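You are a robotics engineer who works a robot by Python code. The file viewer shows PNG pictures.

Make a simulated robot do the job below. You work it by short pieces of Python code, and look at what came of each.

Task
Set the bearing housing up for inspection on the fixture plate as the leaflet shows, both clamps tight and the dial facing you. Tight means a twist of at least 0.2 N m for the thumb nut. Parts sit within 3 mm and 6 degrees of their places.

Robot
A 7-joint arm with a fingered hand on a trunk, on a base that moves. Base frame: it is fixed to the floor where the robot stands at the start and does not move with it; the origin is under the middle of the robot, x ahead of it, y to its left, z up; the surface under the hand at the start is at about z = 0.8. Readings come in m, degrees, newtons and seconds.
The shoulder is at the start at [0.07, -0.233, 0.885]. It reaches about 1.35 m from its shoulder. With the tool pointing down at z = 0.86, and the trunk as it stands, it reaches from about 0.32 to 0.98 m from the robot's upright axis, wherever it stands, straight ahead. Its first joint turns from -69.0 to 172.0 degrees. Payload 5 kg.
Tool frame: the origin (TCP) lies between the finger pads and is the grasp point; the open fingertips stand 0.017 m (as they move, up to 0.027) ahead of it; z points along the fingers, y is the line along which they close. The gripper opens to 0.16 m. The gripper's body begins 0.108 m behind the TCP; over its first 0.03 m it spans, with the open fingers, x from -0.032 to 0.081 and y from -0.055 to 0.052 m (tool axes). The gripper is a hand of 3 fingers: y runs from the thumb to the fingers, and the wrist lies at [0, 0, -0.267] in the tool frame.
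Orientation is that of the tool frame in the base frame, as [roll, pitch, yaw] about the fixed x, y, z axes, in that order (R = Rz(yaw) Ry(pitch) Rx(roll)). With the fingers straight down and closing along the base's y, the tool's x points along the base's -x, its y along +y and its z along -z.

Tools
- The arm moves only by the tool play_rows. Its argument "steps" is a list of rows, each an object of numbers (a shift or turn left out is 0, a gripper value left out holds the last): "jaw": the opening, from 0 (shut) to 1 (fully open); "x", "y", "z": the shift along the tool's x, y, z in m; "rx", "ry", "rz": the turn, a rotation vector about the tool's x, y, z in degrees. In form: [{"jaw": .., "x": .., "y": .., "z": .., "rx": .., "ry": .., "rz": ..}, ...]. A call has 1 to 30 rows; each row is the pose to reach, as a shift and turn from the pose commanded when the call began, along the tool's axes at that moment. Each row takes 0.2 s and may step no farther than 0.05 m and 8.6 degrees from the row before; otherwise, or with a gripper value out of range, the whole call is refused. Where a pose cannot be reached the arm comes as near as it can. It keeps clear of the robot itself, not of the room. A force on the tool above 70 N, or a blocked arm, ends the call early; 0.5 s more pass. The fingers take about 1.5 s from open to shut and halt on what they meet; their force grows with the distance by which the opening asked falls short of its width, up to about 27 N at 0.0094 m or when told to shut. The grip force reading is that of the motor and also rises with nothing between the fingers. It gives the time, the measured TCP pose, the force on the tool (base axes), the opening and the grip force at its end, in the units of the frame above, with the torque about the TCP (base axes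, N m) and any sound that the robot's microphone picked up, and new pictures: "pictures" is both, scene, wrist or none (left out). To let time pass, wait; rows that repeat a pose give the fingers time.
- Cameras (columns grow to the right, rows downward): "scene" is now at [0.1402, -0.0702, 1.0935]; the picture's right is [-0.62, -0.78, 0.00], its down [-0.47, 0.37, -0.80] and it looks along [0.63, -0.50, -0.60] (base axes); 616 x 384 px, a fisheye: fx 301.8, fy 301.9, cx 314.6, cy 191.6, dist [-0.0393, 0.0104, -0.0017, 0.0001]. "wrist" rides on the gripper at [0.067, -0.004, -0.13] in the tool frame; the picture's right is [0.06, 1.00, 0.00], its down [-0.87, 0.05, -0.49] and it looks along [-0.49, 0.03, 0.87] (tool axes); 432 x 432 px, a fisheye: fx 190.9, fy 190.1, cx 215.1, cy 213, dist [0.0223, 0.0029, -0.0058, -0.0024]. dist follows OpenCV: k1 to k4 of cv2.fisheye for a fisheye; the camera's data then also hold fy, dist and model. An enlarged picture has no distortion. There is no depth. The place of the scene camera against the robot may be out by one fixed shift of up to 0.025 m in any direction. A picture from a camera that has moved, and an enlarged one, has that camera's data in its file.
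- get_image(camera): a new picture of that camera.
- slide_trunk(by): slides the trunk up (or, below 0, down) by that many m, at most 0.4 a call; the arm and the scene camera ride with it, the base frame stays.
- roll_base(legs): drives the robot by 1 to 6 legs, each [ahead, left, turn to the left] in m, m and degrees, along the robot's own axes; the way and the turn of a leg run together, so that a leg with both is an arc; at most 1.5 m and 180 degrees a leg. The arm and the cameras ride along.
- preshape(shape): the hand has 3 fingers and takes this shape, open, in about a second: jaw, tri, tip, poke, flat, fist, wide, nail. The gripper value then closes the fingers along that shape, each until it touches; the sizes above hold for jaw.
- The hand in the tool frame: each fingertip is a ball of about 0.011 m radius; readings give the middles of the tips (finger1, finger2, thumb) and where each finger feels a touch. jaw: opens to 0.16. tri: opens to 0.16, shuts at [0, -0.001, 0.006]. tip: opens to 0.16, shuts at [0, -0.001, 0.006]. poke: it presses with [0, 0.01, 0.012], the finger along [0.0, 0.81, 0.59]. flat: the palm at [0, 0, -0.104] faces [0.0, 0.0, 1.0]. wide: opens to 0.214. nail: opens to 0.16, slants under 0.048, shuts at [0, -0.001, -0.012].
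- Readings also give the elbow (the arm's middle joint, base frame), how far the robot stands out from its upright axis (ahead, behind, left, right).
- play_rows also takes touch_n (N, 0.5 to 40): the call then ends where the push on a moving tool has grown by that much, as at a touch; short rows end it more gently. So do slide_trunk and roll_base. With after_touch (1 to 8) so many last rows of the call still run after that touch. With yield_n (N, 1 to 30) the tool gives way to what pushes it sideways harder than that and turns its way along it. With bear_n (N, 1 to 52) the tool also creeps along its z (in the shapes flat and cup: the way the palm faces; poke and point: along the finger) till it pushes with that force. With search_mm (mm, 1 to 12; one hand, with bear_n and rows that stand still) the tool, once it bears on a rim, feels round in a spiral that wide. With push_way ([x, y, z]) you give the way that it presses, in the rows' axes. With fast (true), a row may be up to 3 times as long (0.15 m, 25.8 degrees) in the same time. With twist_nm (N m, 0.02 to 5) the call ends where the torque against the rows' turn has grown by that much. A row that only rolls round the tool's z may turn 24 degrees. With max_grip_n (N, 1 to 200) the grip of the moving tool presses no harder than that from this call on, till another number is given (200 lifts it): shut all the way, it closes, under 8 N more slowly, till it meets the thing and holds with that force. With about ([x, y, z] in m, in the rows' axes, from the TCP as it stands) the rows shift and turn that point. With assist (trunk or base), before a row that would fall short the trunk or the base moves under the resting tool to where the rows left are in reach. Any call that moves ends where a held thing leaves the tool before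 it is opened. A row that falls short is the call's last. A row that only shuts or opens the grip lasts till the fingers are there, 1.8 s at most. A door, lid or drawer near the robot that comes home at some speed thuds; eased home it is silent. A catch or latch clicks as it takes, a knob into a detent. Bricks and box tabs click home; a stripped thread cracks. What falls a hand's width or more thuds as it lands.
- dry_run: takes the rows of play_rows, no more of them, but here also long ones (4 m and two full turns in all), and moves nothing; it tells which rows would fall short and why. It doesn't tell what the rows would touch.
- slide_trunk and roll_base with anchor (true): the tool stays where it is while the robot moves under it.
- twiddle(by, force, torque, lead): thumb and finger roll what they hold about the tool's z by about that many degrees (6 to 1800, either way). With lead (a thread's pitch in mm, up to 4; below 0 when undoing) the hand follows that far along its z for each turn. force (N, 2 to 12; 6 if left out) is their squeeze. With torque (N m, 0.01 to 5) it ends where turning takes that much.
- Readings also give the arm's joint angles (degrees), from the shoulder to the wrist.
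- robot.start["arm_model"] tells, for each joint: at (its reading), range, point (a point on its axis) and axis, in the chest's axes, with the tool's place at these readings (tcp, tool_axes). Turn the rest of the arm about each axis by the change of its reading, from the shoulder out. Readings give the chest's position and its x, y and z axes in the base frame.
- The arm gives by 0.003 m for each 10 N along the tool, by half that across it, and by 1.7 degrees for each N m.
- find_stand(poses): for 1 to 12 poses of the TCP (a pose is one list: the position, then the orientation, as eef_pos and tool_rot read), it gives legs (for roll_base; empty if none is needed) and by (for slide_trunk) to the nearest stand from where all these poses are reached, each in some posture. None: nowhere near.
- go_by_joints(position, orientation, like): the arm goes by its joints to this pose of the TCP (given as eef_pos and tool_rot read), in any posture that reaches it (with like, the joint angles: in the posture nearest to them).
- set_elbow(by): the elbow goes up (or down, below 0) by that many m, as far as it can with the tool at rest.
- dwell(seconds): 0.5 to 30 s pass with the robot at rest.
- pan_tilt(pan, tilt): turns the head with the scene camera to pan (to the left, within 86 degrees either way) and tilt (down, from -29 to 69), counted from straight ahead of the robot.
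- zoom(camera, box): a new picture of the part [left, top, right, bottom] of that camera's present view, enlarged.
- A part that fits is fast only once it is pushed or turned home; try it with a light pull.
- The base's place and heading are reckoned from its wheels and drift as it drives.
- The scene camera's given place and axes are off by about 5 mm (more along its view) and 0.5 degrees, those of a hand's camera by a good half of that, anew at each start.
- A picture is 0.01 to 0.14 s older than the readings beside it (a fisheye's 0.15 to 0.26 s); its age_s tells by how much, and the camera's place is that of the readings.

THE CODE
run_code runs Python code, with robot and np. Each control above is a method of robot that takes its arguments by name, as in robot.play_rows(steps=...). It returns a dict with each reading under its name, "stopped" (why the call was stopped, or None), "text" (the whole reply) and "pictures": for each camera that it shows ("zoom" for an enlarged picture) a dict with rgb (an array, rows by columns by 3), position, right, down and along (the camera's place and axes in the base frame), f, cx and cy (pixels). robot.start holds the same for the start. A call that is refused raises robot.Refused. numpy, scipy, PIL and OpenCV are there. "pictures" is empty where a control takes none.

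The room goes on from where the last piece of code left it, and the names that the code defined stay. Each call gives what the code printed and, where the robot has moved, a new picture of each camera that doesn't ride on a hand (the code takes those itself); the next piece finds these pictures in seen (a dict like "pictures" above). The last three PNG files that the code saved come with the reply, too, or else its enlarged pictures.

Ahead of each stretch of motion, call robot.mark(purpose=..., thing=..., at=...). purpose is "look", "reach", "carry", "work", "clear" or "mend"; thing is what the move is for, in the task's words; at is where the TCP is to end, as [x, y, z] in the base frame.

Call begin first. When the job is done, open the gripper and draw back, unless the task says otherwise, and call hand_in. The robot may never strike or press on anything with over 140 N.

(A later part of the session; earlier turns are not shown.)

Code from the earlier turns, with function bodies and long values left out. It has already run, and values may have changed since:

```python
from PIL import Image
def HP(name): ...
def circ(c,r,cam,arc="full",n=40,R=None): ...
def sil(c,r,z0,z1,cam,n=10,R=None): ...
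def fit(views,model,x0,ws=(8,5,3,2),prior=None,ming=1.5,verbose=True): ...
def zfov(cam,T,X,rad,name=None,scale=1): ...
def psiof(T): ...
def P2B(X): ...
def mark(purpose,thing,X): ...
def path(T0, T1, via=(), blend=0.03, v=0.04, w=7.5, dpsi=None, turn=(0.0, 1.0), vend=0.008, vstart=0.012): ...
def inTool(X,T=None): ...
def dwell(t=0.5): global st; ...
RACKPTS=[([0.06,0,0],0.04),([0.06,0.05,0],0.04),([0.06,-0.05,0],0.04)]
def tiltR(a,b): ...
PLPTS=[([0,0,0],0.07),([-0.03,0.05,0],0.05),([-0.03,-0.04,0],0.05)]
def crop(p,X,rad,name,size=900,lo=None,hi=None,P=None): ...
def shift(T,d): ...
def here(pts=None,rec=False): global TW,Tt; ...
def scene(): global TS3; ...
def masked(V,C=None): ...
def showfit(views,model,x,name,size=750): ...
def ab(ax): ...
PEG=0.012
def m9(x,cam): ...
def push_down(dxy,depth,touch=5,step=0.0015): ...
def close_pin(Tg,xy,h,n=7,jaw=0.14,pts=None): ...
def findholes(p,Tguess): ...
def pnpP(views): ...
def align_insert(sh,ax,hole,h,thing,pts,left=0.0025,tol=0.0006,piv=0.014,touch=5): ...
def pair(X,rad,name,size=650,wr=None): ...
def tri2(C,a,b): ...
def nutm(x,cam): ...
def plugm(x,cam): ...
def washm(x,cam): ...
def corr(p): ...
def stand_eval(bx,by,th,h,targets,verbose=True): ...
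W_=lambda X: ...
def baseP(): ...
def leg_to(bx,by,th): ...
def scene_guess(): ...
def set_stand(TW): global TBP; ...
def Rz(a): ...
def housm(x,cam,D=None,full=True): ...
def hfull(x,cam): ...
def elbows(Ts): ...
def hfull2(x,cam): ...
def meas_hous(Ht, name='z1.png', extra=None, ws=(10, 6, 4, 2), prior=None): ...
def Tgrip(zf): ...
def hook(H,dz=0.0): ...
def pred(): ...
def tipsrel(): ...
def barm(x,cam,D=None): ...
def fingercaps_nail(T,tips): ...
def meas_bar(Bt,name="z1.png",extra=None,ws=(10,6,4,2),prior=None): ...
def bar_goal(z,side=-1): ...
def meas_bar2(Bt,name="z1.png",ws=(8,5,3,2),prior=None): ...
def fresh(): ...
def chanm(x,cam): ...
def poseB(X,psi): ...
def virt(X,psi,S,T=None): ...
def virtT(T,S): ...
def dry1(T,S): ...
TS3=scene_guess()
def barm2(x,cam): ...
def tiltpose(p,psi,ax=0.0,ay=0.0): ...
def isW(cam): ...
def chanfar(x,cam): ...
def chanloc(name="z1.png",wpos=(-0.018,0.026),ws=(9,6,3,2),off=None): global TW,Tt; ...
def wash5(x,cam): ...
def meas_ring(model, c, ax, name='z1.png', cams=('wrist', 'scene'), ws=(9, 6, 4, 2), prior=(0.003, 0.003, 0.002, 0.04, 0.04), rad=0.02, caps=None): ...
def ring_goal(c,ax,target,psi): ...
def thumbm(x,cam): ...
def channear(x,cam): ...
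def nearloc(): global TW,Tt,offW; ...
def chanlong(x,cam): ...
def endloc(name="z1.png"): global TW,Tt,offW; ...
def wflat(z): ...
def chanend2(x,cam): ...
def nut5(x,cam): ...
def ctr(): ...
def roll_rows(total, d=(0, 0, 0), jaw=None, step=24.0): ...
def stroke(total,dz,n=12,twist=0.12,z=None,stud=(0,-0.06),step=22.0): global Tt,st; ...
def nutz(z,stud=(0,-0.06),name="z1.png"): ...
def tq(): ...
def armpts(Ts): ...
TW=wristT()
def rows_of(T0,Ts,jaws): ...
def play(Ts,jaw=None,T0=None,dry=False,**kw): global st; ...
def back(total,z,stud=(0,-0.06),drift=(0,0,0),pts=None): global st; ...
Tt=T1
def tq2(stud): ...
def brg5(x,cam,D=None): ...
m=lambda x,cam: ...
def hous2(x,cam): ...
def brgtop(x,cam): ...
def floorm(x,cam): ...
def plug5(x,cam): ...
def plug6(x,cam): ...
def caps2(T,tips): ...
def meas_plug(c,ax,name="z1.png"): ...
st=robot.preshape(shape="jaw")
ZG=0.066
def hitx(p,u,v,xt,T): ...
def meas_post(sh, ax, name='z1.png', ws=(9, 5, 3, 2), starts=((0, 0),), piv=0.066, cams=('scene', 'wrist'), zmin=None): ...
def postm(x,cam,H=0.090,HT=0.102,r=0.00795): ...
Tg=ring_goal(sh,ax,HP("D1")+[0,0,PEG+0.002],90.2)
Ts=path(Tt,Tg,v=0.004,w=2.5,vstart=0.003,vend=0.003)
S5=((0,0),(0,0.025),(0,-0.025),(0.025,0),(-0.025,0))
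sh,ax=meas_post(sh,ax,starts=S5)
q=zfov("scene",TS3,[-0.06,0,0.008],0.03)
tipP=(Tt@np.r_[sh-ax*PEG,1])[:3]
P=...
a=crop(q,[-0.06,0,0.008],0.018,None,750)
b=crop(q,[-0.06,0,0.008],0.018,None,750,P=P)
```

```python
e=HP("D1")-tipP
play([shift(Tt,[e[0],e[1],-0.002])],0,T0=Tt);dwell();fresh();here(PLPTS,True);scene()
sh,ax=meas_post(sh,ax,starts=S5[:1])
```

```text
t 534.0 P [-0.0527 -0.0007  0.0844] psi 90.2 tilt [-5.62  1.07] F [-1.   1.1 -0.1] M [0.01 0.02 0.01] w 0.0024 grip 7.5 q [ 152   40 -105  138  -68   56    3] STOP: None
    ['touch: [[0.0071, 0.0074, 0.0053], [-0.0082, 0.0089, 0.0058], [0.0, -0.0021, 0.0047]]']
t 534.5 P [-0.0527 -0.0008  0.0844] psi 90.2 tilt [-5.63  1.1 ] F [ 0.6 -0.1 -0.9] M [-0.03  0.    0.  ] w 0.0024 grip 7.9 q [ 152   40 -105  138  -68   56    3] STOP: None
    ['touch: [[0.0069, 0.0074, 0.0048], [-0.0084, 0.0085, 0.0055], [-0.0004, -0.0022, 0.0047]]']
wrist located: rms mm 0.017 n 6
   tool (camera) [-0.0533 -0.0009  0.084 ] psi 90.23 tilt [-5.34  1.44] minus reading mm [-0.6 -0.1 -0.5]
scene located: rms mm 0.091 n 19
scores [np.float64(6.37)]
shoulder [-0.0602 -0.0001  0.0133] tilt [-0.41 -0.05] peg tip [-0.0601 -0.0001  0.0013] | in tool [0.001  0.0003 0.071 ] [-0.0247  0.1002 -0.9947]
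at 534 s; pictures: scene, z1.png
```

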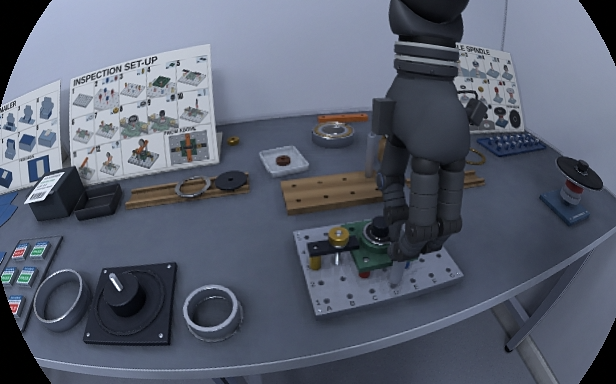

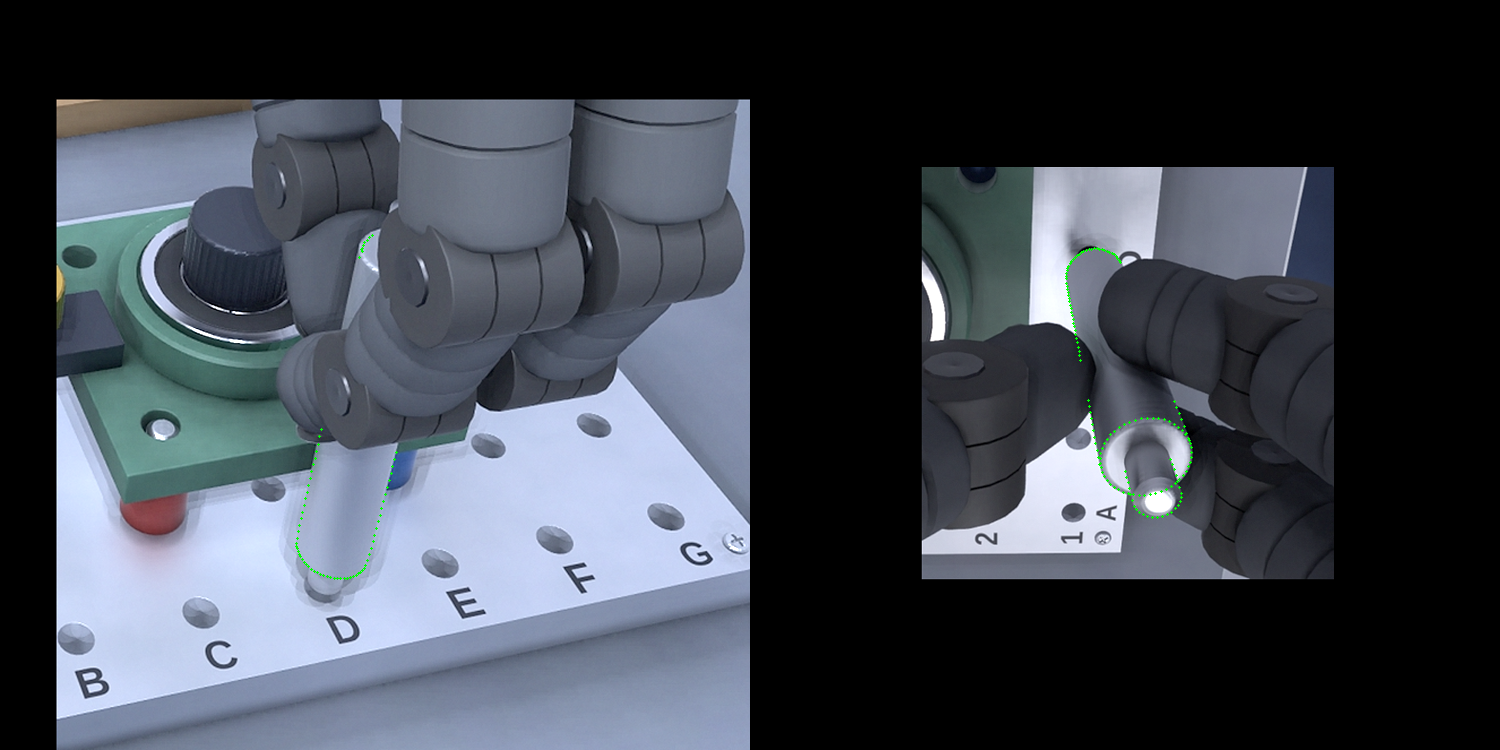

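```python
mark("work","post",Tt[:3,3]-[0,0,0.0133])
n=9
play([shift(Tt,[0.0002,0.0001,-0.0142*k/n]) for k in range(1,n+1)],0,T0=Tt,touch_n=4);dwell();fresh();here(PLPTS,True);scene()
sh,ax=meas_post(sh,ax,starts=S5)
```

```text
t 536.7 P [-0.053   0.0013  0.0701] psi 90.3 tilt [-5.62  1.16] F [0.6 0.5 1.9] M [0.02 0.02 0.06] w 0.0024 grip 8.1 q [ 151   40 -105  139  -67   55    4] STOP: None
    ['touch: [[0.0073, 0.0074, 0.0043], [-0.0083, 0.0087, 0.0053], [0.0001, -0.0026, 0.005]]']
t 537.2 P [-0.0529  0.0011  0.0701] psi 90.3 tilt [-5.61  1.18] F [ 0.6 -0.1  0.8] M [-0.01  0.01 -0.01] w 0.0024 grip 7.7 q [ 151   40 -105  139  -67   55    4] STOP: None
    ['touch: [[0.0075, 0.0063, 0.0053], [-0.008, 0.0085, 0.006], [-0.0001, -0.0019, 0.0051]]']
wrist located: rms mm 0.043 n 9
   tool (camera) [-0.0534 -0.0005  0.0704] psi 90.24 tilt [-5.48  1.39] minus reading mm [-0.4 -1.6  0.2]
scene located: rms mm 0.082 n 15
scores [np.float64(6.5), np.float64(6.5), np.float64(6.5), np.float64(6.5), np.float64(6.49)]
shoulder [-0.0603  0.0003 -0.0006] tilt [-0.47  0.07] peg tip [-0.0602  0.0003 -0.0126] | in tool [0.0009 0.0001 0.0713] [-0.026   0.1036 -0.9943]
at 537 s; pictures: scene, z1.png
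```

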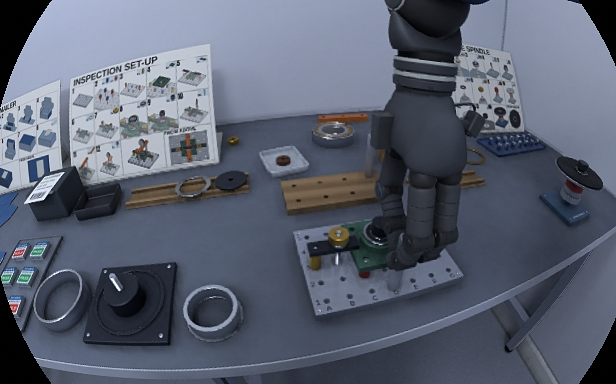

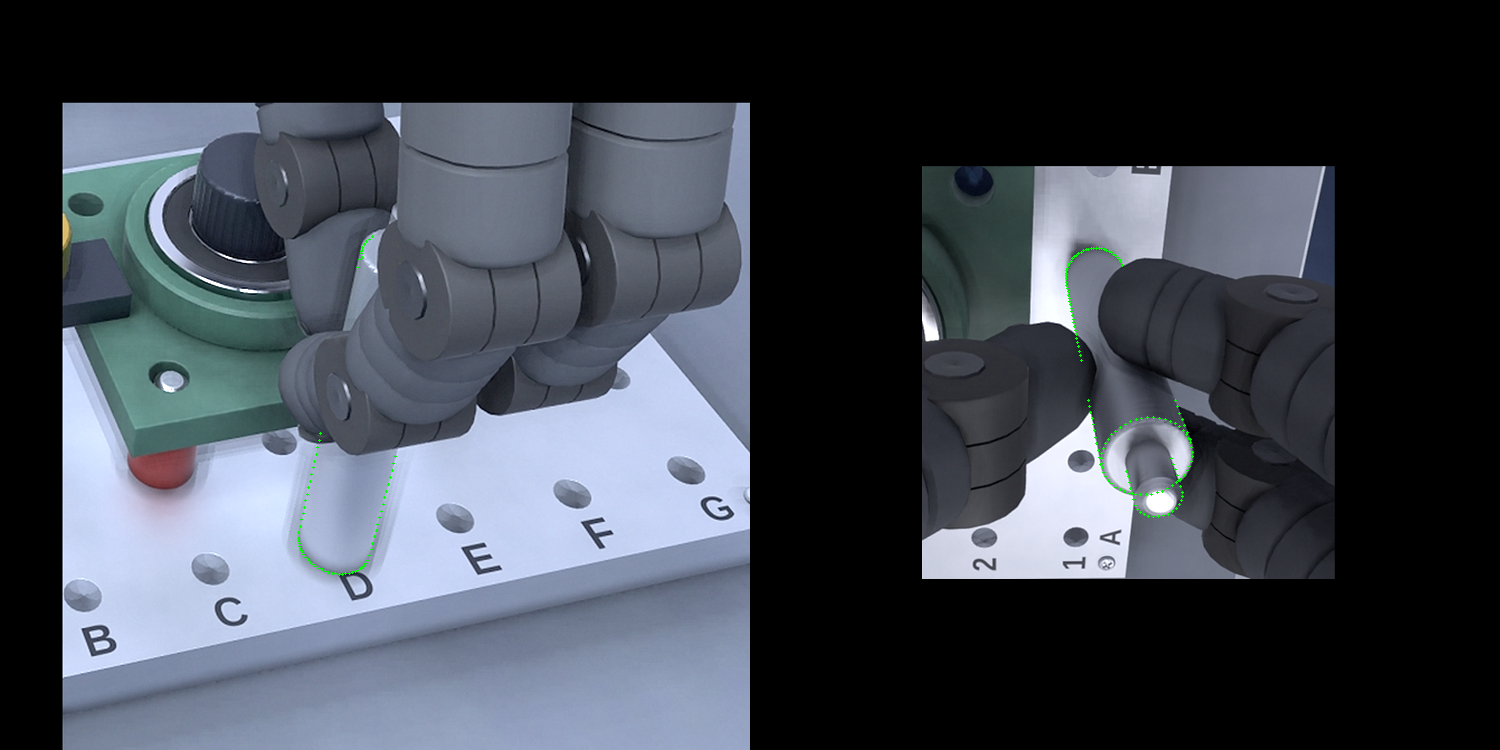

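```python
mark("clear","post",Tt[:3,3]+[0,0,0.065])
T1=shift(Tt,[-0.003,0,0.003])
PAX=np.array([-0.012,0.08,-1]);PAX/=np.linalg.norm(PAX);PGC=np.array([-0.0004,0.0048,0.0055])
Tg=ring_goal(PGC,PAX,[0.2041,-0.065,ZG],90)
Ts=path(T1,Tg,via=[[T1[0,3],T1[1,3],0.145],[Tg[0,3],Tg[1,3],0.145]],blend=0.02,v=0.03,turn=(0.2,0.7),vstart=0.008,vend=0.003)
for T in Ts: print(T[:3,3].round(4),end=" ")
play([Tt,T1]+Ts[:3],[0.13,0.15,0.17,0.19,0.19],T0=Tt)
mark("reach","post",Tg[:3,3])
play(Ts[3:],0.19,T0=Ts[2]);dwell();fresh();print(st["fingertips"]);here(RACKPTS,True);scene()
print("err mm",((Tt[:3,3]-Tg[:3,3])*1000).round(1))
V,C=pair(np.array([0.204,-0.065,0.06]),0.06,"z1.png")
```

```text
[-0.0564 -0.0005  0.0873] [-0.0564 -0.0005  0.1125] [-0.0512 -0.0018  0.1403] [-0.0239 -0.0085  0.145 ] [ 0.0045 -0.0154  0.145 ] [ 0.0328 -0.0223  0.145 ] [ 0.0612 -0.0293  0.145 ] [ 0.0895 -0.0362  0.145 ] [ 0.1179 -0.0431  0.145 ] [ 0.1462 -0.0501  0.145 ] [ 0.1746 -0.057   0.145 ] [ 0.2024 -0.0638  0.1417] [ 0.2093 -0.0655  0.115 ] [ 0.2093 -0.0655  0.0918] [ 0.2093 -0.0655  0.0772] [ 0.2093 -0.0655  0.0711] t 539.4 P [-0.0517 -0.0026  0.1404] psi 90.2 tilt [-5.67  1.21] F [ 0.  -0.9  0.4] M [ 0.01  0.01 -0.01] w 0.0305 grip 0.0 q [ 157   39 -105  133  -73   62   -4] STOP: None
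t 542.4 P [ 0.2095 -0.0659  0.0692] psi 89.8 tilt [-4.97  0.79] F [1.  0.8 0.3] M [-0.01  0.   -0.03] w 0.0307 grip 0.0 q [ 146   27 -127  108  -72   48  -29] STOP: None
t 542.9 P [ 0.2096 -0.0659  0.0693] psi 89.8 tilt [-4.96  0.83] F [-0.2 -0.1  0.3] M [ 0.01 -0.01  0.  ] w 0.0307 grip 0.0 q [ 146   27 -127  108  -72   48  -29] STOP: None
[[0.0154, 0.0266, 0.0061], [-0.0144, 0.0261, 0.0054], [-0.0007, -0.0276, 0.0039]]
wrist located: rms mm 0.000 n 3
   tool (camera) [ 0.2097 -0.0667  0.0688] psi 89.78 tilt [-4.88  0.8 ] minus reading mm [ 0.1 -0.8 -0.5]
scene located: rms mm 0.050 n 19
err mm [ 0.4 -1.2 -2.3]
at 543 s; pictures: scene, z1.png
```

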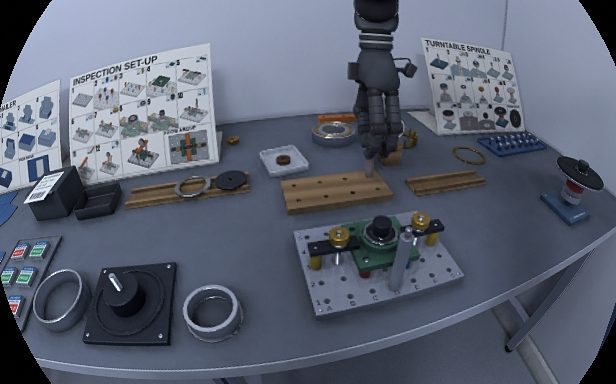

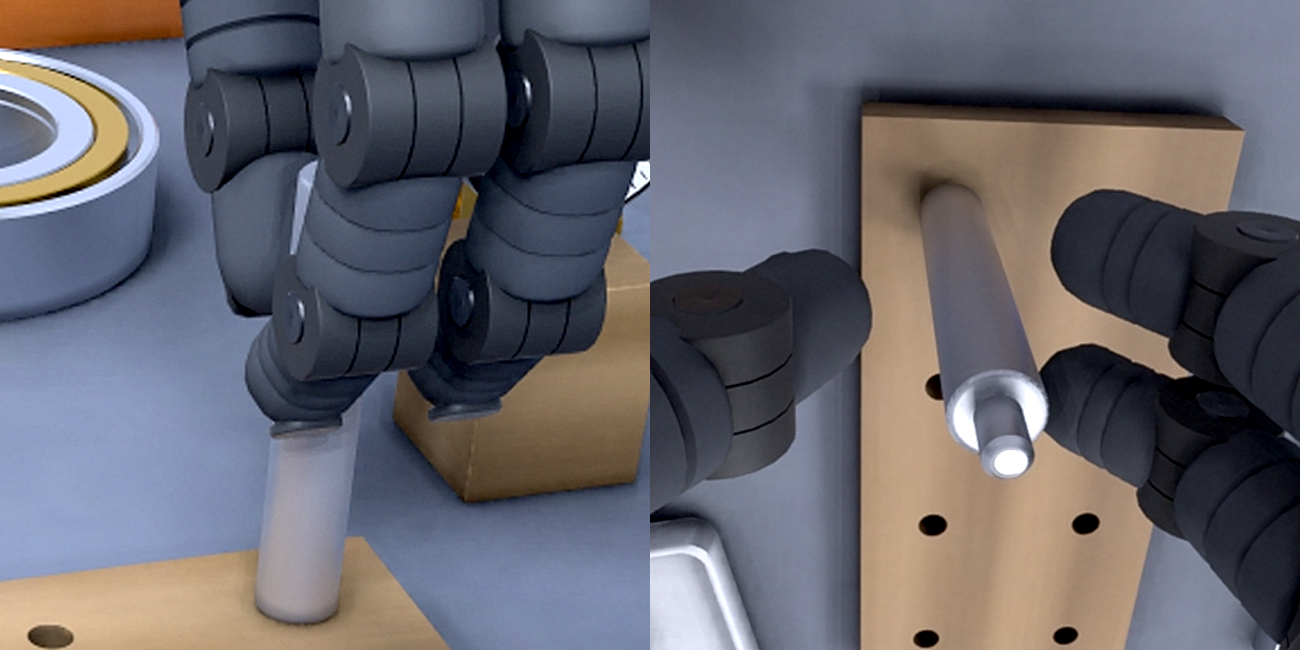

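```python
play([shift(Tt,[0,0.001,0.001])]*2,[0.19,0],T0=Tt,max_grip_n=7);print(st["fingertips"]);fresh()
R2=[([0.06,0.03,0],0.06),([0.06,-0.05,0],0.06),([0.0,-0.08,0],0.07),([-0.03,-0.06,0],0.07)]
here(R2,True);scene()
sh,ax=meas_post(inTool([0.204,-0.065,0]),Tt[:3,:3].T@[0,0,1.],starts=S5)
DV1=zfov("wrist",TW,[0.2747,-0.1451,0.06],0.055);crop(DV1,[0.2747,-0.1451,0.06],0.055,"z2.png",800);
```

```text
t 544.6 P [ 0.2096 -0.0627  0.0704] psi 89.9 tilt [-4.86  0.89] F [ 0.7 -0.1 -0.4] M [-0.01  0.01  0.02] w 0.0018 grip 5.1 q [ 146   27 -127  108  -72   48  -29] STOP: None
    ['touch: [[0.0075, 0.0077, 0.0061], [-0.0077, 0.0071, 0.0063], [-0.0003, -0.004, 0.0061]]']
[[0.0148, 0.0119, 0.0056], [-0.0155, 0.012, 0.007], [0.0007, -0.0144, 0.0056]]
wrist located: rms mm 0.031 n 11
   tool (camera) [ 0.2096 -0.0655  0.0702] psi 89.76 tilt [-4.9   0.82] minus reading mm [-0.  -2.8 -0.2]
scene located: rms mm 0.051 n 19
scores [np.float64(5.59), np.float64(5.57), np.float64(5.57), np.float64(5.57), np.float64(5.57)]
shoulder [ 0.2037 -0.0652 -0.0009] tilt [0.24 0.15] peg tip [ 0.2037 -0.0652 -0.0129] | in tool [ 0.0007 -0.0002  0.0713] [-0.0166  0.0815 -0.9965]
at 545 s; pictures: scene, z1.png, z2.png
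```

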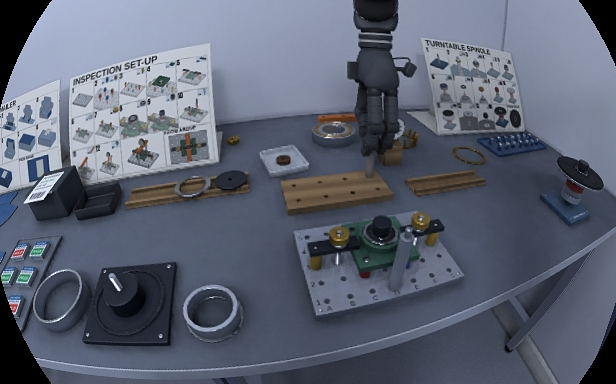

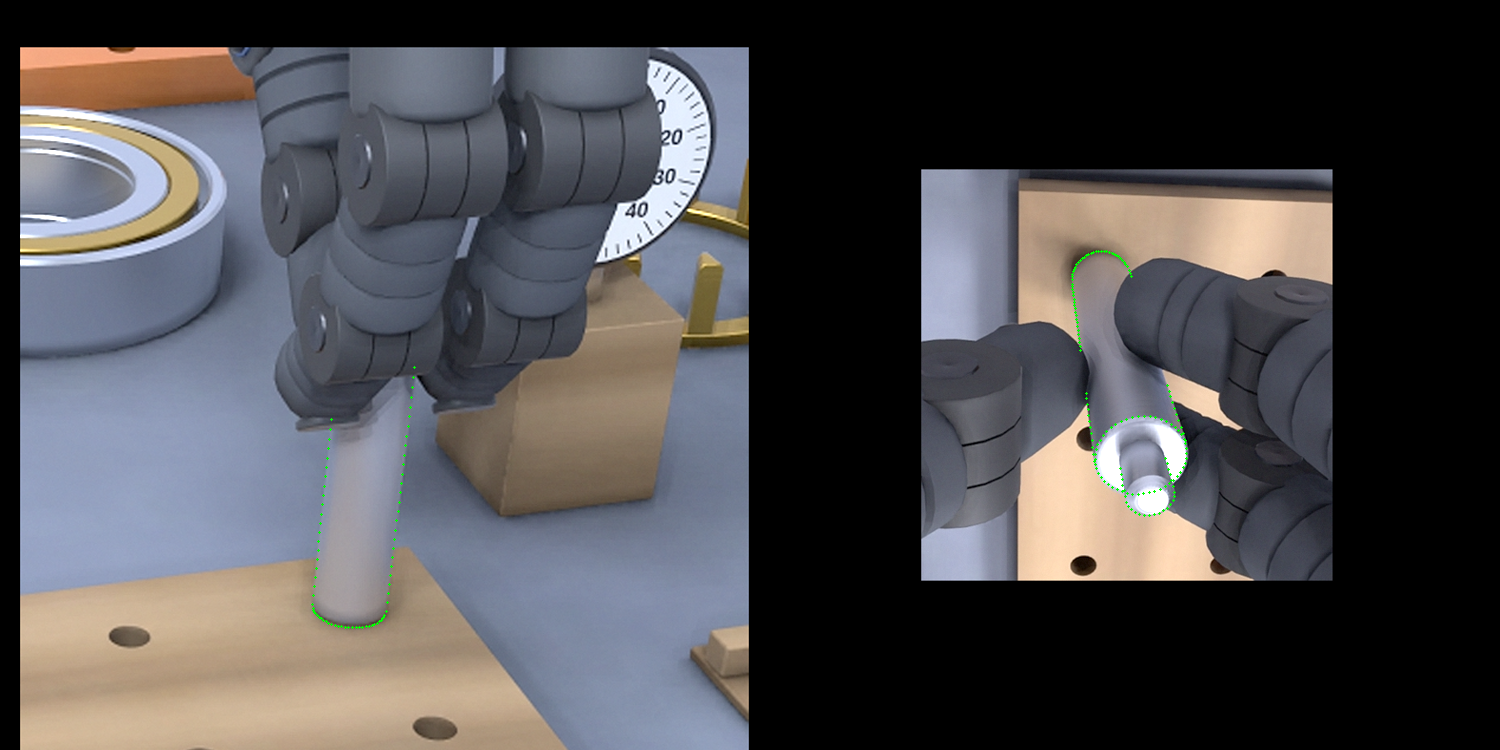

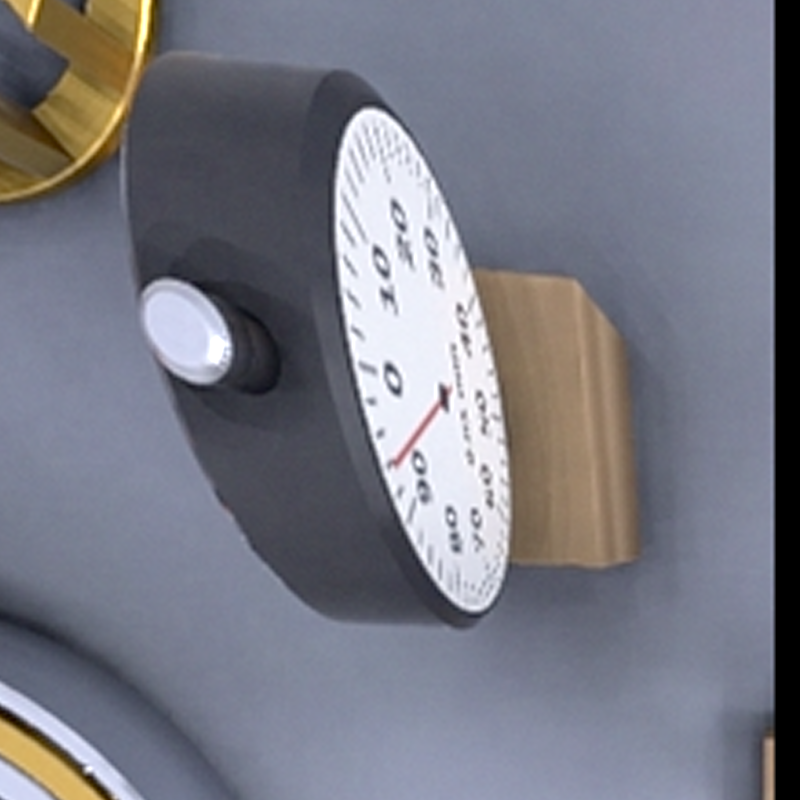

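```python
Tg=ring_goal(sh,ax,HP("D5")+[0.0005,0,PEG+0.005],90)
mark("carry","post",Tg[:3,3]-[0,0,PEG+0.005])
p0=Tt[:3,3]
Ts=[shift(Tt,[0,0,z]) for z in (0.002,0.006,0.012)]
Ts+=path(Ts[-1],Tg,via=[[p0[0],p0[1],0.112],[Tg[0,3]+0.006,Tg[1,3],0.112]],blend=0.02,v=0.025,turn=(0.2,0.8),vstart=0.008,vend=0.003)
for T in Ts: print(T[:3,3].round(4),end=" ")
play(Ts,0,T0=Tt);dwell();fresh();print(st["fingertips"]);here(PLPTS,True);scene()
S9=S5+((0.025,0.025),(-0.025,0.025),(0,0.05))
sh,ax=meas_post(sh,ax,starts=S9,zmin=0.04,piv=0.05)
```

```text
[ 0.2096 -0.0655  0.0722] [ 0.2096 -0.0655  0.0762] [ 0.2096 -0.0655  0.0822] [ 0.2096 -0.0655  0.0953] [ 0.1986 -0.0603  0.1112] [ 0.1774 -0.0502  0.112 ] [ 0.1561 -0.0402  0.112 ] [ 0.1348 -0.0301  0.112 ] [ 0.1135 -0.0201  0.112 ] [ 0.0922 -0.01    0.112 ] [ 0.0732 -0.0016  0.1071] [ 0.0677 -0.0005  0.0943] [ 0.0661 -0.0005  0.0881] t 547.6 P [0.0628 0.0002 0.0885] psi 89.8 tilt [-4.85  0.74] F [-0.1 -0.2 -0.6] M [-0.06 -0.04  0.01] w 0.0035 grip 6.9 q [ 151   32 -115  125  -69   52  -10] STOP: None
    ['touch: [[0.0072, 0.0077, 0.005], [-0.008, 0.0081, 0.0059], [-0.0006, -0.0032, 0.0051]]']
t 548.1 P [0.0631 0.0001 0.0887] psi 89.8 tilt [-4.89  0.78] F [ 0.   0.  -0.7] M [-0.01  0.   -0.01] w 0.0035 grip 6.5 q [ 151   32 -115  125  -69   52  -10] STOP: None
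    ['touch: [[0.0069, 0.0078, 0.0054], [-0.0077, 0.0077, 0.0055], [-0.0004, -0.0025, 0.005]]']
[[0.0154, 0.0098, 0.0061], [-0.0146, 0.012, 0.0059], [0.0005, -0.0121, 0.0037]]
wrist located: rms mm 0.014 n 6
   tool (camera) [ 0.0646 -0.0012  0.0873] psi 89.77 tilt [-4.94  0.79] minus reading mm [ 1.5 -1.3 -1.4]
scene located: rms mm 0.051 n 19
scores [np.float64(8.47), np.float64(8.47), np.float64(8.47), np.float64(8.47), np.float64(8.47), np.float64(8.46), np.float64(6.8), np.float64(4.94)]
shoulder [ 0.0588 -0.0008  0.0187] tilt [-1.08 -0.13] peg tip [ 0.059  -0.0008  0.0067] | in tool [ 0.0006 -0.0002  0.0689] [-0.0111  0.1051 -0.9944]
at 548 s; pictures: scene, z1.png
```

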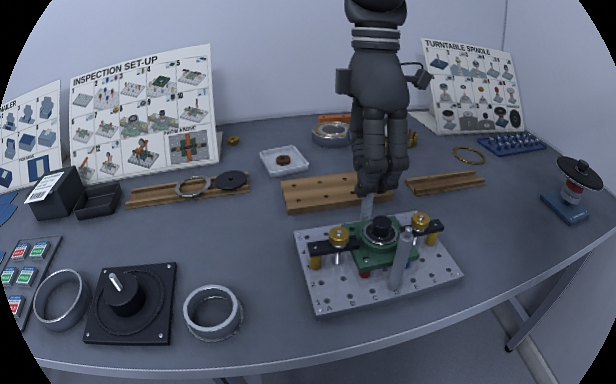

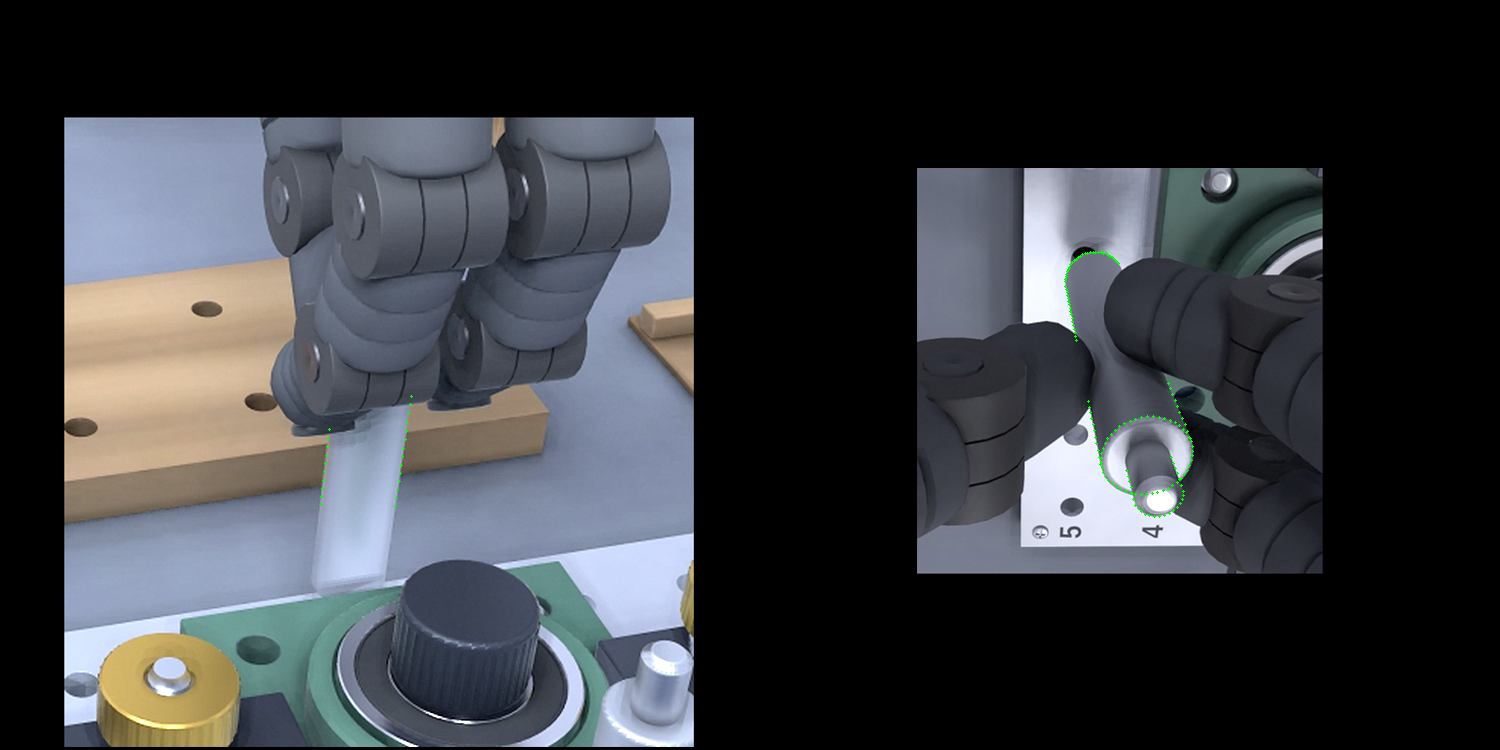

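```python
def meas_post2(sh,ax,zt,name="z1.png",zmin=0.022):
    sh=sh+ax*(zt-sh[2])/ax[2]
    c=(Tt@np.r_[sh,1])[:3];u=Tt[:3,:3]@ax
    V=masked([zfov("scene",TS3,c+u*0.035,0.045),zfov("wrist",TW,c+u*0.06,0.04)])
    m0=V[0]["mask"];V[0]["mask"]=lambda P,uv:m0(P,uv)&(P[:,2]>zmin)
    m=lambda y,cam:postm(np.r_[y[0],y[1],c[2],y[2],y[3]],cam)
    y=fit(V,m,np.r_[c[:2],ab(u)],ws=(7,5,3,2));x=np.r_[y[0],y[1],c[2],y[2],y[3]];showfit(V,postm,x,name,750)
    u=tiltR(x[3],x[4])[:,2];sh=inTool(x[:3]);ax=Tt[:3,:3].T@u
    print("shoulder",x[:3],"tilt",np.degrees(x[3:5]).round(2),"peg tip",x[:3]-u*PEG,"| in tool",sh,ax);return sh,ax
here([([0.06,0.05,0],0.04),([0.05,-0.06,0],0.05),([-0.05,-0.06,0],0.05),([0.05,0.08,0],0.04)])
sh,ax=meas_post2(sh,ax,0.0702)
Tg=ring_goal(sh,ax,HP("D5")+[0,0,PEG+0.0018],89.8)
play([Tg],0,T0=Tt);dwell();fresh()
R5=[([0.06,0.05,0],0.04),([0.05,-0.06,0],0.05),([-0.05,-0.06,0],0.05),([0.05,0.08,0],0.04)]
here(R5,True);scene();sh,ax=meas_post2(sh,ax,0.0702)
```

```text
wrist located: rms mm 0.034 n 9
   tool (camera) [ 0.0648 -0.0016  0.0873] psi 89.77 tilt [-5.09  1.05] minus reading mm [ 1.7 -1.8 -1.4]
  fit inl 0.36 med 0.29 [ 0.0587 -0.0006 -0.0177 -0.0018]
shoulder [ 0.0587 -0.0006  0.0174] tilt [-1.01 -0.1 ] peg tip [ 0.059  -0.0006  0.0054] | in tool [ 0.0003 -0.0002  0.0702] [-0.0161  0.1064 -0.9942]
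t 548.7 P [0.0672 0.002  0.0849] psi 89.8 tilt [-5.51  1.03] F [-0.3 -0.3 -1.5] M [-0.03  0.    0.01] w 0.0035 grip 6.9 q [ 150   32 -115  125  -69   52  -10] STOP: None
    ['touch: [[0.0066, 0.0083, 0.0055], [-0.0084, 0.0076, 0.0058], [0.0003, -0.0025, 0.0052]]']
t 549.2 P [0.0671 0.0017 0.0852] psi 89.9 tilt [-5.34  0.99] F [-0.  -0.5 -0.6] M [ 0.02 -0.01 -0.01] w 0.0035 grip 6.6 q [ 150   32 -115  125  -69   52  -10] STOP: None
    ['touch: [[0.0073, 0.0077, 0.0055], [-0.0079, 0.0084, 0.0065], [-0.0001, -0.0031, 0.0051]]']
wrist located: rms mm 0.028 n 9
   tool (camera) [ 0.0679 -0.0002  0.0841] psi 89.75 tilt [-5.56  1.22] minus reading mm [ 0.8 -1.9 -1.1]
scene located: rms mm 0.051 n 19
  fit inl 0.39 med 0.24 [ 0.0613  0.001  -0.0092 -0.006 ]
shoulder [0.0613 0.001  0.0142] tilt [-0.53 -0.34] peg tip [0.0614 0.0011 0.0022] | in tool [ 0.0002 -0.0002  0.0702] [-0.0149  0.1063 -0.9942]
at 549 s; pictures: scene, z1.png
```

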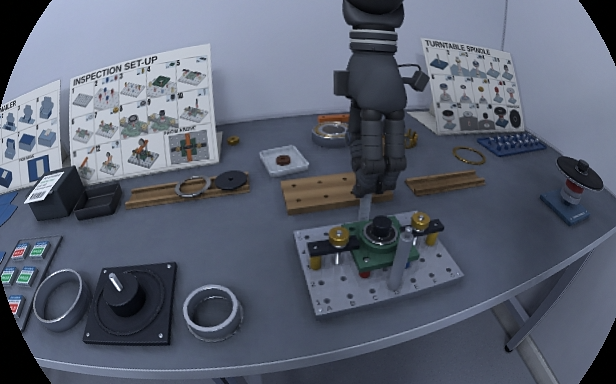

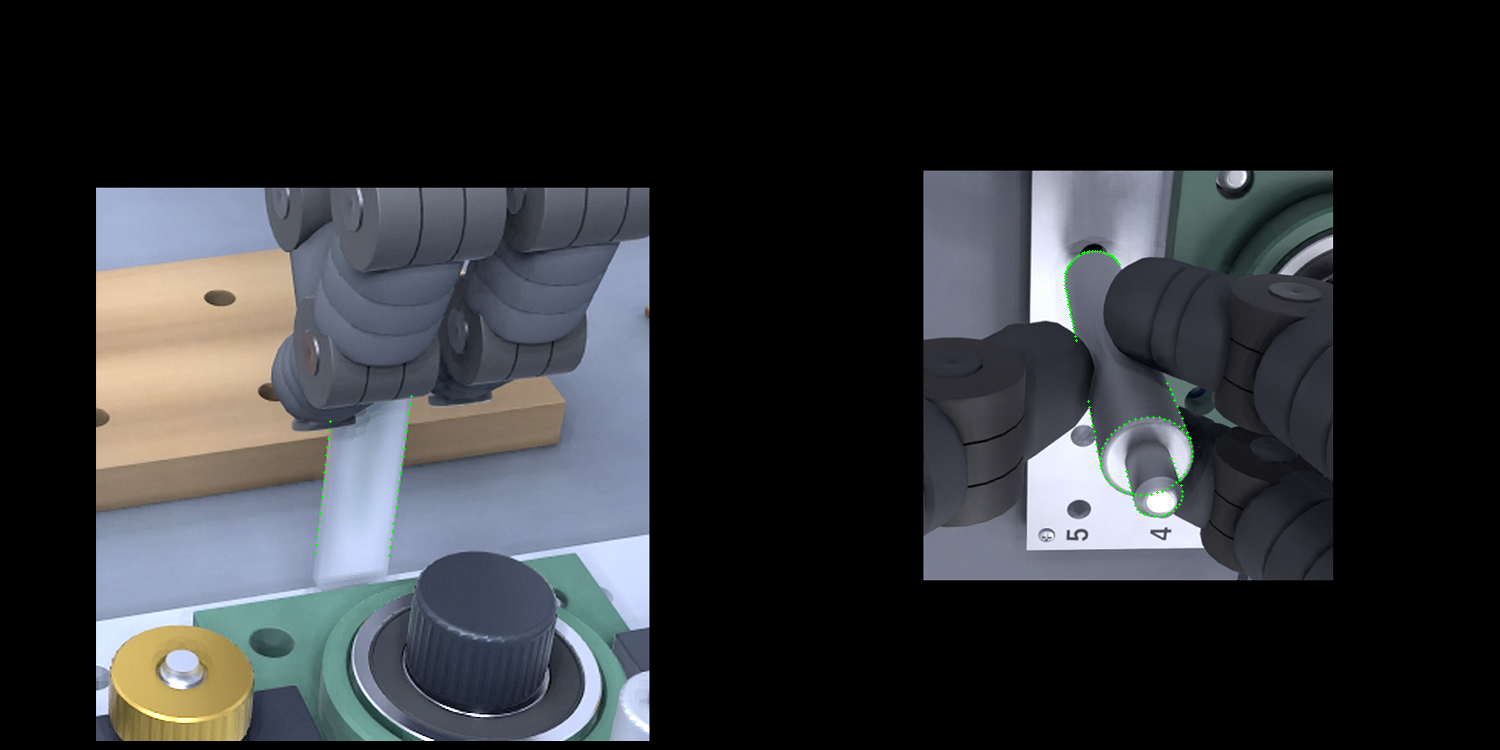

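```python
play([shift(Tt,[-0.0011,-0.0009,-0.001])],0,T0=Tt);dwell();fresh();here(R5,True);scene();sh,ax=meas_post2(sh,ax,0.0702)
```

```text
t 549.7 P [0.0664 0.0013 0.0846] psi 89.8 tilt [-5.39  0.99] F [-0.5  0.2 -1. ] M [ 0.01 -0.01 -0.01] w 0.0028 grip 7.1 q [ 150   32 -115  125  -69   52  -10] STOP: None
    ['touch: [[0.0068, 0.0077, 0.0067], [-0.0082, 0.0081, 0.0061], [0.0008, -0.003, 0.0058]]']
t 550.2 P [0.0665 0.0014 0.0843] psi 89.8 tilt [-5.4   0.99] F [-0.  -0.  -0.7] M [-0.   -0.03 -0.04] w 0.0023 grip 6.8 q [ 150   32 -115  125  -69   52  -10] STOP: None
    ['touch: [[0.0066, 0.0079, 0.0059], [-0.0078, 0.0083, 0.0052], [-0.0001, -0.0028, 0.0057]]']
wrist located: rms mm 0.019 n 9
   tool (camera) [ 0.0665 -0.0004  0.0839] psi 89.76 tilt [-5.33  0.99] minus reading mm [-0.  -1.9 -0.3]
scene located: rms mm 0.052 n 19
  fit inl 0.39 med 0.28 [ 0.0602 -0.0003 -0.0131  0.0093]
shoulder [ 0.0602 -0.0003  0.014 ] tilt [-0.75  0.53] peg tip [ 0.0603 -0.0004  0.002 ] | in tool [ 0.0011 -0.0002  0.0702] [-0.0262  0.106  -0.994 ]
at 550 s; pictures: scene, z1.png
```

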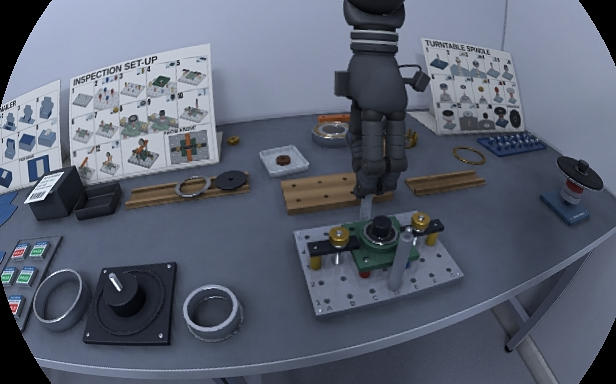

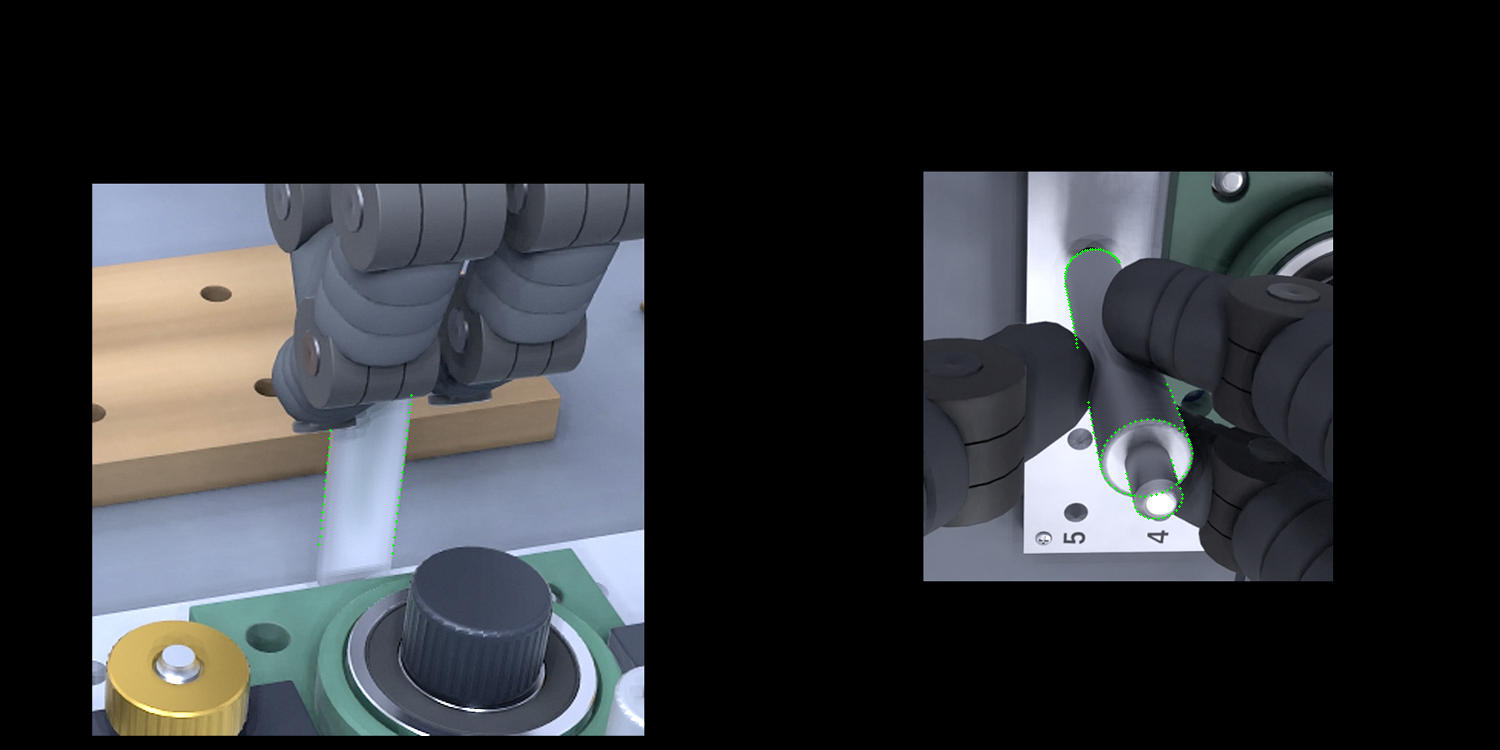

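```python
mark("work","post",Tt[:3,3]-[0,0,0.014])
n=9
play([shift(Tt,[0.0,0.0001,-0.0150*k/n]) for k in range(1,n+1)],0,T0=Tt,touch_n=4);dwell();fresh();here(R5,True);scene()
sh,ax=meas_post2(sh,ax,0.0702)
```

```text
t 552.4 P [0.0669 0.0001 0.0698] psi 89.8 tilt [-5.41  0.99] F [-0.   0.4  0.5] M [ 0.    0.01 -0.01] w 0.0023 grip 6.7 q [ 149   33 -115  126  -69   50   -9] STOP: None
    ['touch: [[0.0066, 0.0075, 0.0049], [-0.0082, 0.0076, 0.0052], [-0.0004, -0.0038, 0.0058]]']
t 552.9 P [0.0669 0.0001 0.0698] psi 89.8 tilt [-5.42  1.  ] F [-0.2 -0.   0.5] M [ 0.03 -0.01 -0.01] w 0.0023 grip 6.8 q [ 149   33 -115  126  -69   50   -9] STOP: None
    ['touch: [[0.0074, 0.0076, 0.0053], [-0.008, 0.0083, 0.0062], [0.0, -0.0034, 0.0062]]']
wrist located: rms mm 0.028 n 11
   tool (camera) [ 0.0669 -0.0011  0.069 ] psi 89.73 tilt [-5.53  1.14] minus reading mm [-0.  -1.2 -0.8]
scene located: rms mm 0.051 n 19
  fit inl 0.31 med 0.50 [ 0.0602 -0.0002 -0.0081 -0.001 ]
shoulder [ 0.0602 -0.0002 -0.0009] tilt [-0.46 -0.06] peg tip [ 0.0603 -0.0002 -0.0129] | in tool [ 0.0005 -0.0001  0.0702] [-0.0184  0.1046 -0.9943]
at 553 s; pictures: scene, z1.png
```

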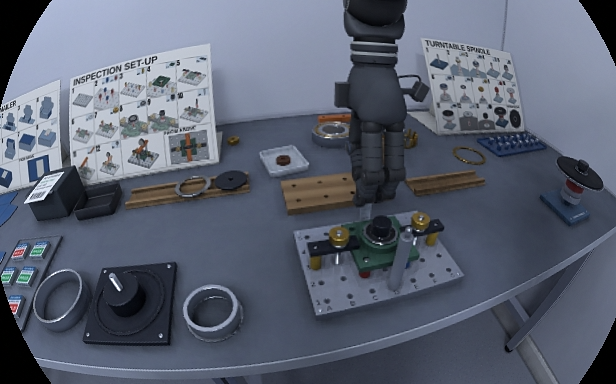

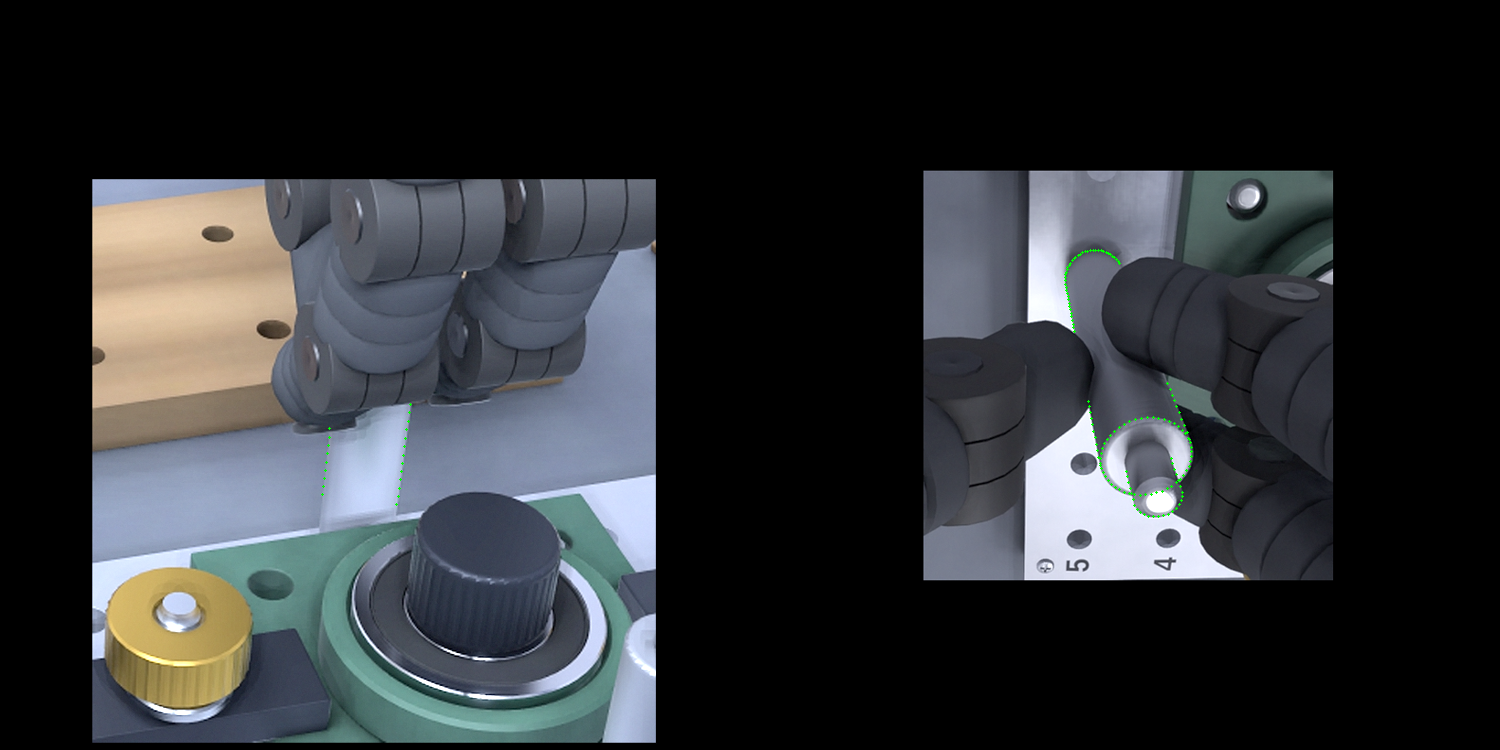

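```python
BRC=np.array([0.5398,-0.1188,0.0020])
BAX=np.array([0,-np.sin(np.radians(2.5)),-np.cos(np.radians(2.5))])
Tb=ring_goal(np.array([0,0,0.0055]),BAX,[BRC[0],BRC[1],-0.0138+0.0128],-93);print(Tb[:3,3],np.degrees(Tb[:2,2]))
Th=shift(Tb,[-0.012,0,0.035])
T1=shift(Tt,[-0.003,0,0.003])
Ts=path(T1,Th,via=[[T1[0,3],T1[1,3],0.15],[0.30,-0.06,0.155],[0.49,-0.115,0.11]],blend=0.03,v=0.03,w=8.0,turn=(0.11,0.88),vstart=0.008,vend=0.004,dpsi=-182.7)
for T in Ts: print(T[:3,3].round(3),round(psiof(T)),end=" ")
print(len(Ts))
play(Ts[1::2]+[Th,Tb],0.2,T0=Tt,dry=True)
for pts,e,qq in armpts(Ts+[Tb])[::5]+armpts(Ts+[Tb])[-1:]: print(np.round(qq),round(e,4),pts[3].round(3),pts[4].round(3),pts[5].round(3))
```

```text
[ 0.54   -0.1188  0.0045] [-2.4958  0.1308]
[ 0.064 -0.001  0.086] 90 [ 0.064 -0.001  0.112] 90 [ 0.069 -0.002  0.14 ] 89 [ 0.092 -0.008  0.151] 81 [ 0.115 -0.014  0.151] 74 [ 0.135 -0.019  0.152] 66 [ 0.154 -0.024  0.152] 59 [ 0.171 -0.028  0.152] 51 [ 0.188 -0.032  0.153] 44 [ 0.205 -0.036  0.153] 36 [ 0.221 -0.04   0.153] 29 [ 0.236 -0.044  0.154] 21 [ 0.251 -0.048  0.154] 14 [ 0.267 -0.052  0.154] 6 [ 0.282 -0.055  0.154] -1 [ 0.297 -0.059  0.153] -9 [ 0.312 -0.063  0.152] -16 [ 0.327 -0.068  0.149] -24 [ 0.342 -0.072  0.145] -31 [ 0.357 -0.076  0.142] -39 [ 0.373 -0.081  0.138] -47 [ 0.389 -0.086  0.134] -54 [ 0.406 -0.091  0.13 ] -62 [ 0.424 -0.096  0.126] -69 [ 0.443 -0.102  0.121] -77 [ 0.465 -0.108  0.116] -84 [ 0.488 -0.114  0.104] -92 [ 0.506 -0.117  0.081] -93 [ 0.517 -0.118  0.06 ] -93 [ 0.525 -0.118  0.046] -93 [ 0.528 -0.119  0.039] -93 31
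17 every row is in reach
fingertips at the last pose, as now bent (base frame): [[0.91, -0.374, 0.81], [0.893, -0.398, 0.809], [0.884, -0.372, 0.812]]
[ 150.   33. -115.  125.  -70.   52.  -10.] 0.0 [-0.18  -0.361  0.492] [0.023 0.006 0.417] [ 0.09  -0.006  0.352]
[ 151.   30. -118.  112.  -76.   54.   -0.] 0.0 [-0.176 -0.336  0.508] [ 0.086 -0.003  0.478] [ 0.152 -0.032  0.417]
[ 147.   27. -120.  102.  -79.   50.   28.] 0.0 [-0.133 -0.322  0.494] [ 0.164 -0.017  0.483] [ 0.224 -0.053  0.42 ]
[ 142.   23. -121.   91.  -84.   47.   57.] 0.0 [-0.086 -0.292  0.481] [ 0.242 -0.02   0.485] [ 0.293 -0.065  0.42 ]
[ 139.   16. -128.   78.  -84.   48.   85.] 0.0 [-0.037 -0.238  0.471] [ 0.33  -0.023  0.467] [ 0.373 -0.079  0.405]
[ 133.    5. -143.   57.  -84.   61.  107.] 0.0 [ 0.034 -0.144  0.434] [ 0.444 -0.031  0.429] [ 0.475 -0.106  0.382]
[ 123.    0. -147.   43.  -84.   63.  110.] 0.0009 [ 0.096 -0.112  0.354] [ 0.515 -0.04   0.35 ] [ 0.539 -0.119  0.306]
[ 120.    1. -146.   42.  -82.   61.  112.] 0.0 [ 0.108 -0.115  0.331] [ 0.527 -0.042  0.318] [ 0.552 -0.119  0.271]
at 553 s; pictures: scene
```

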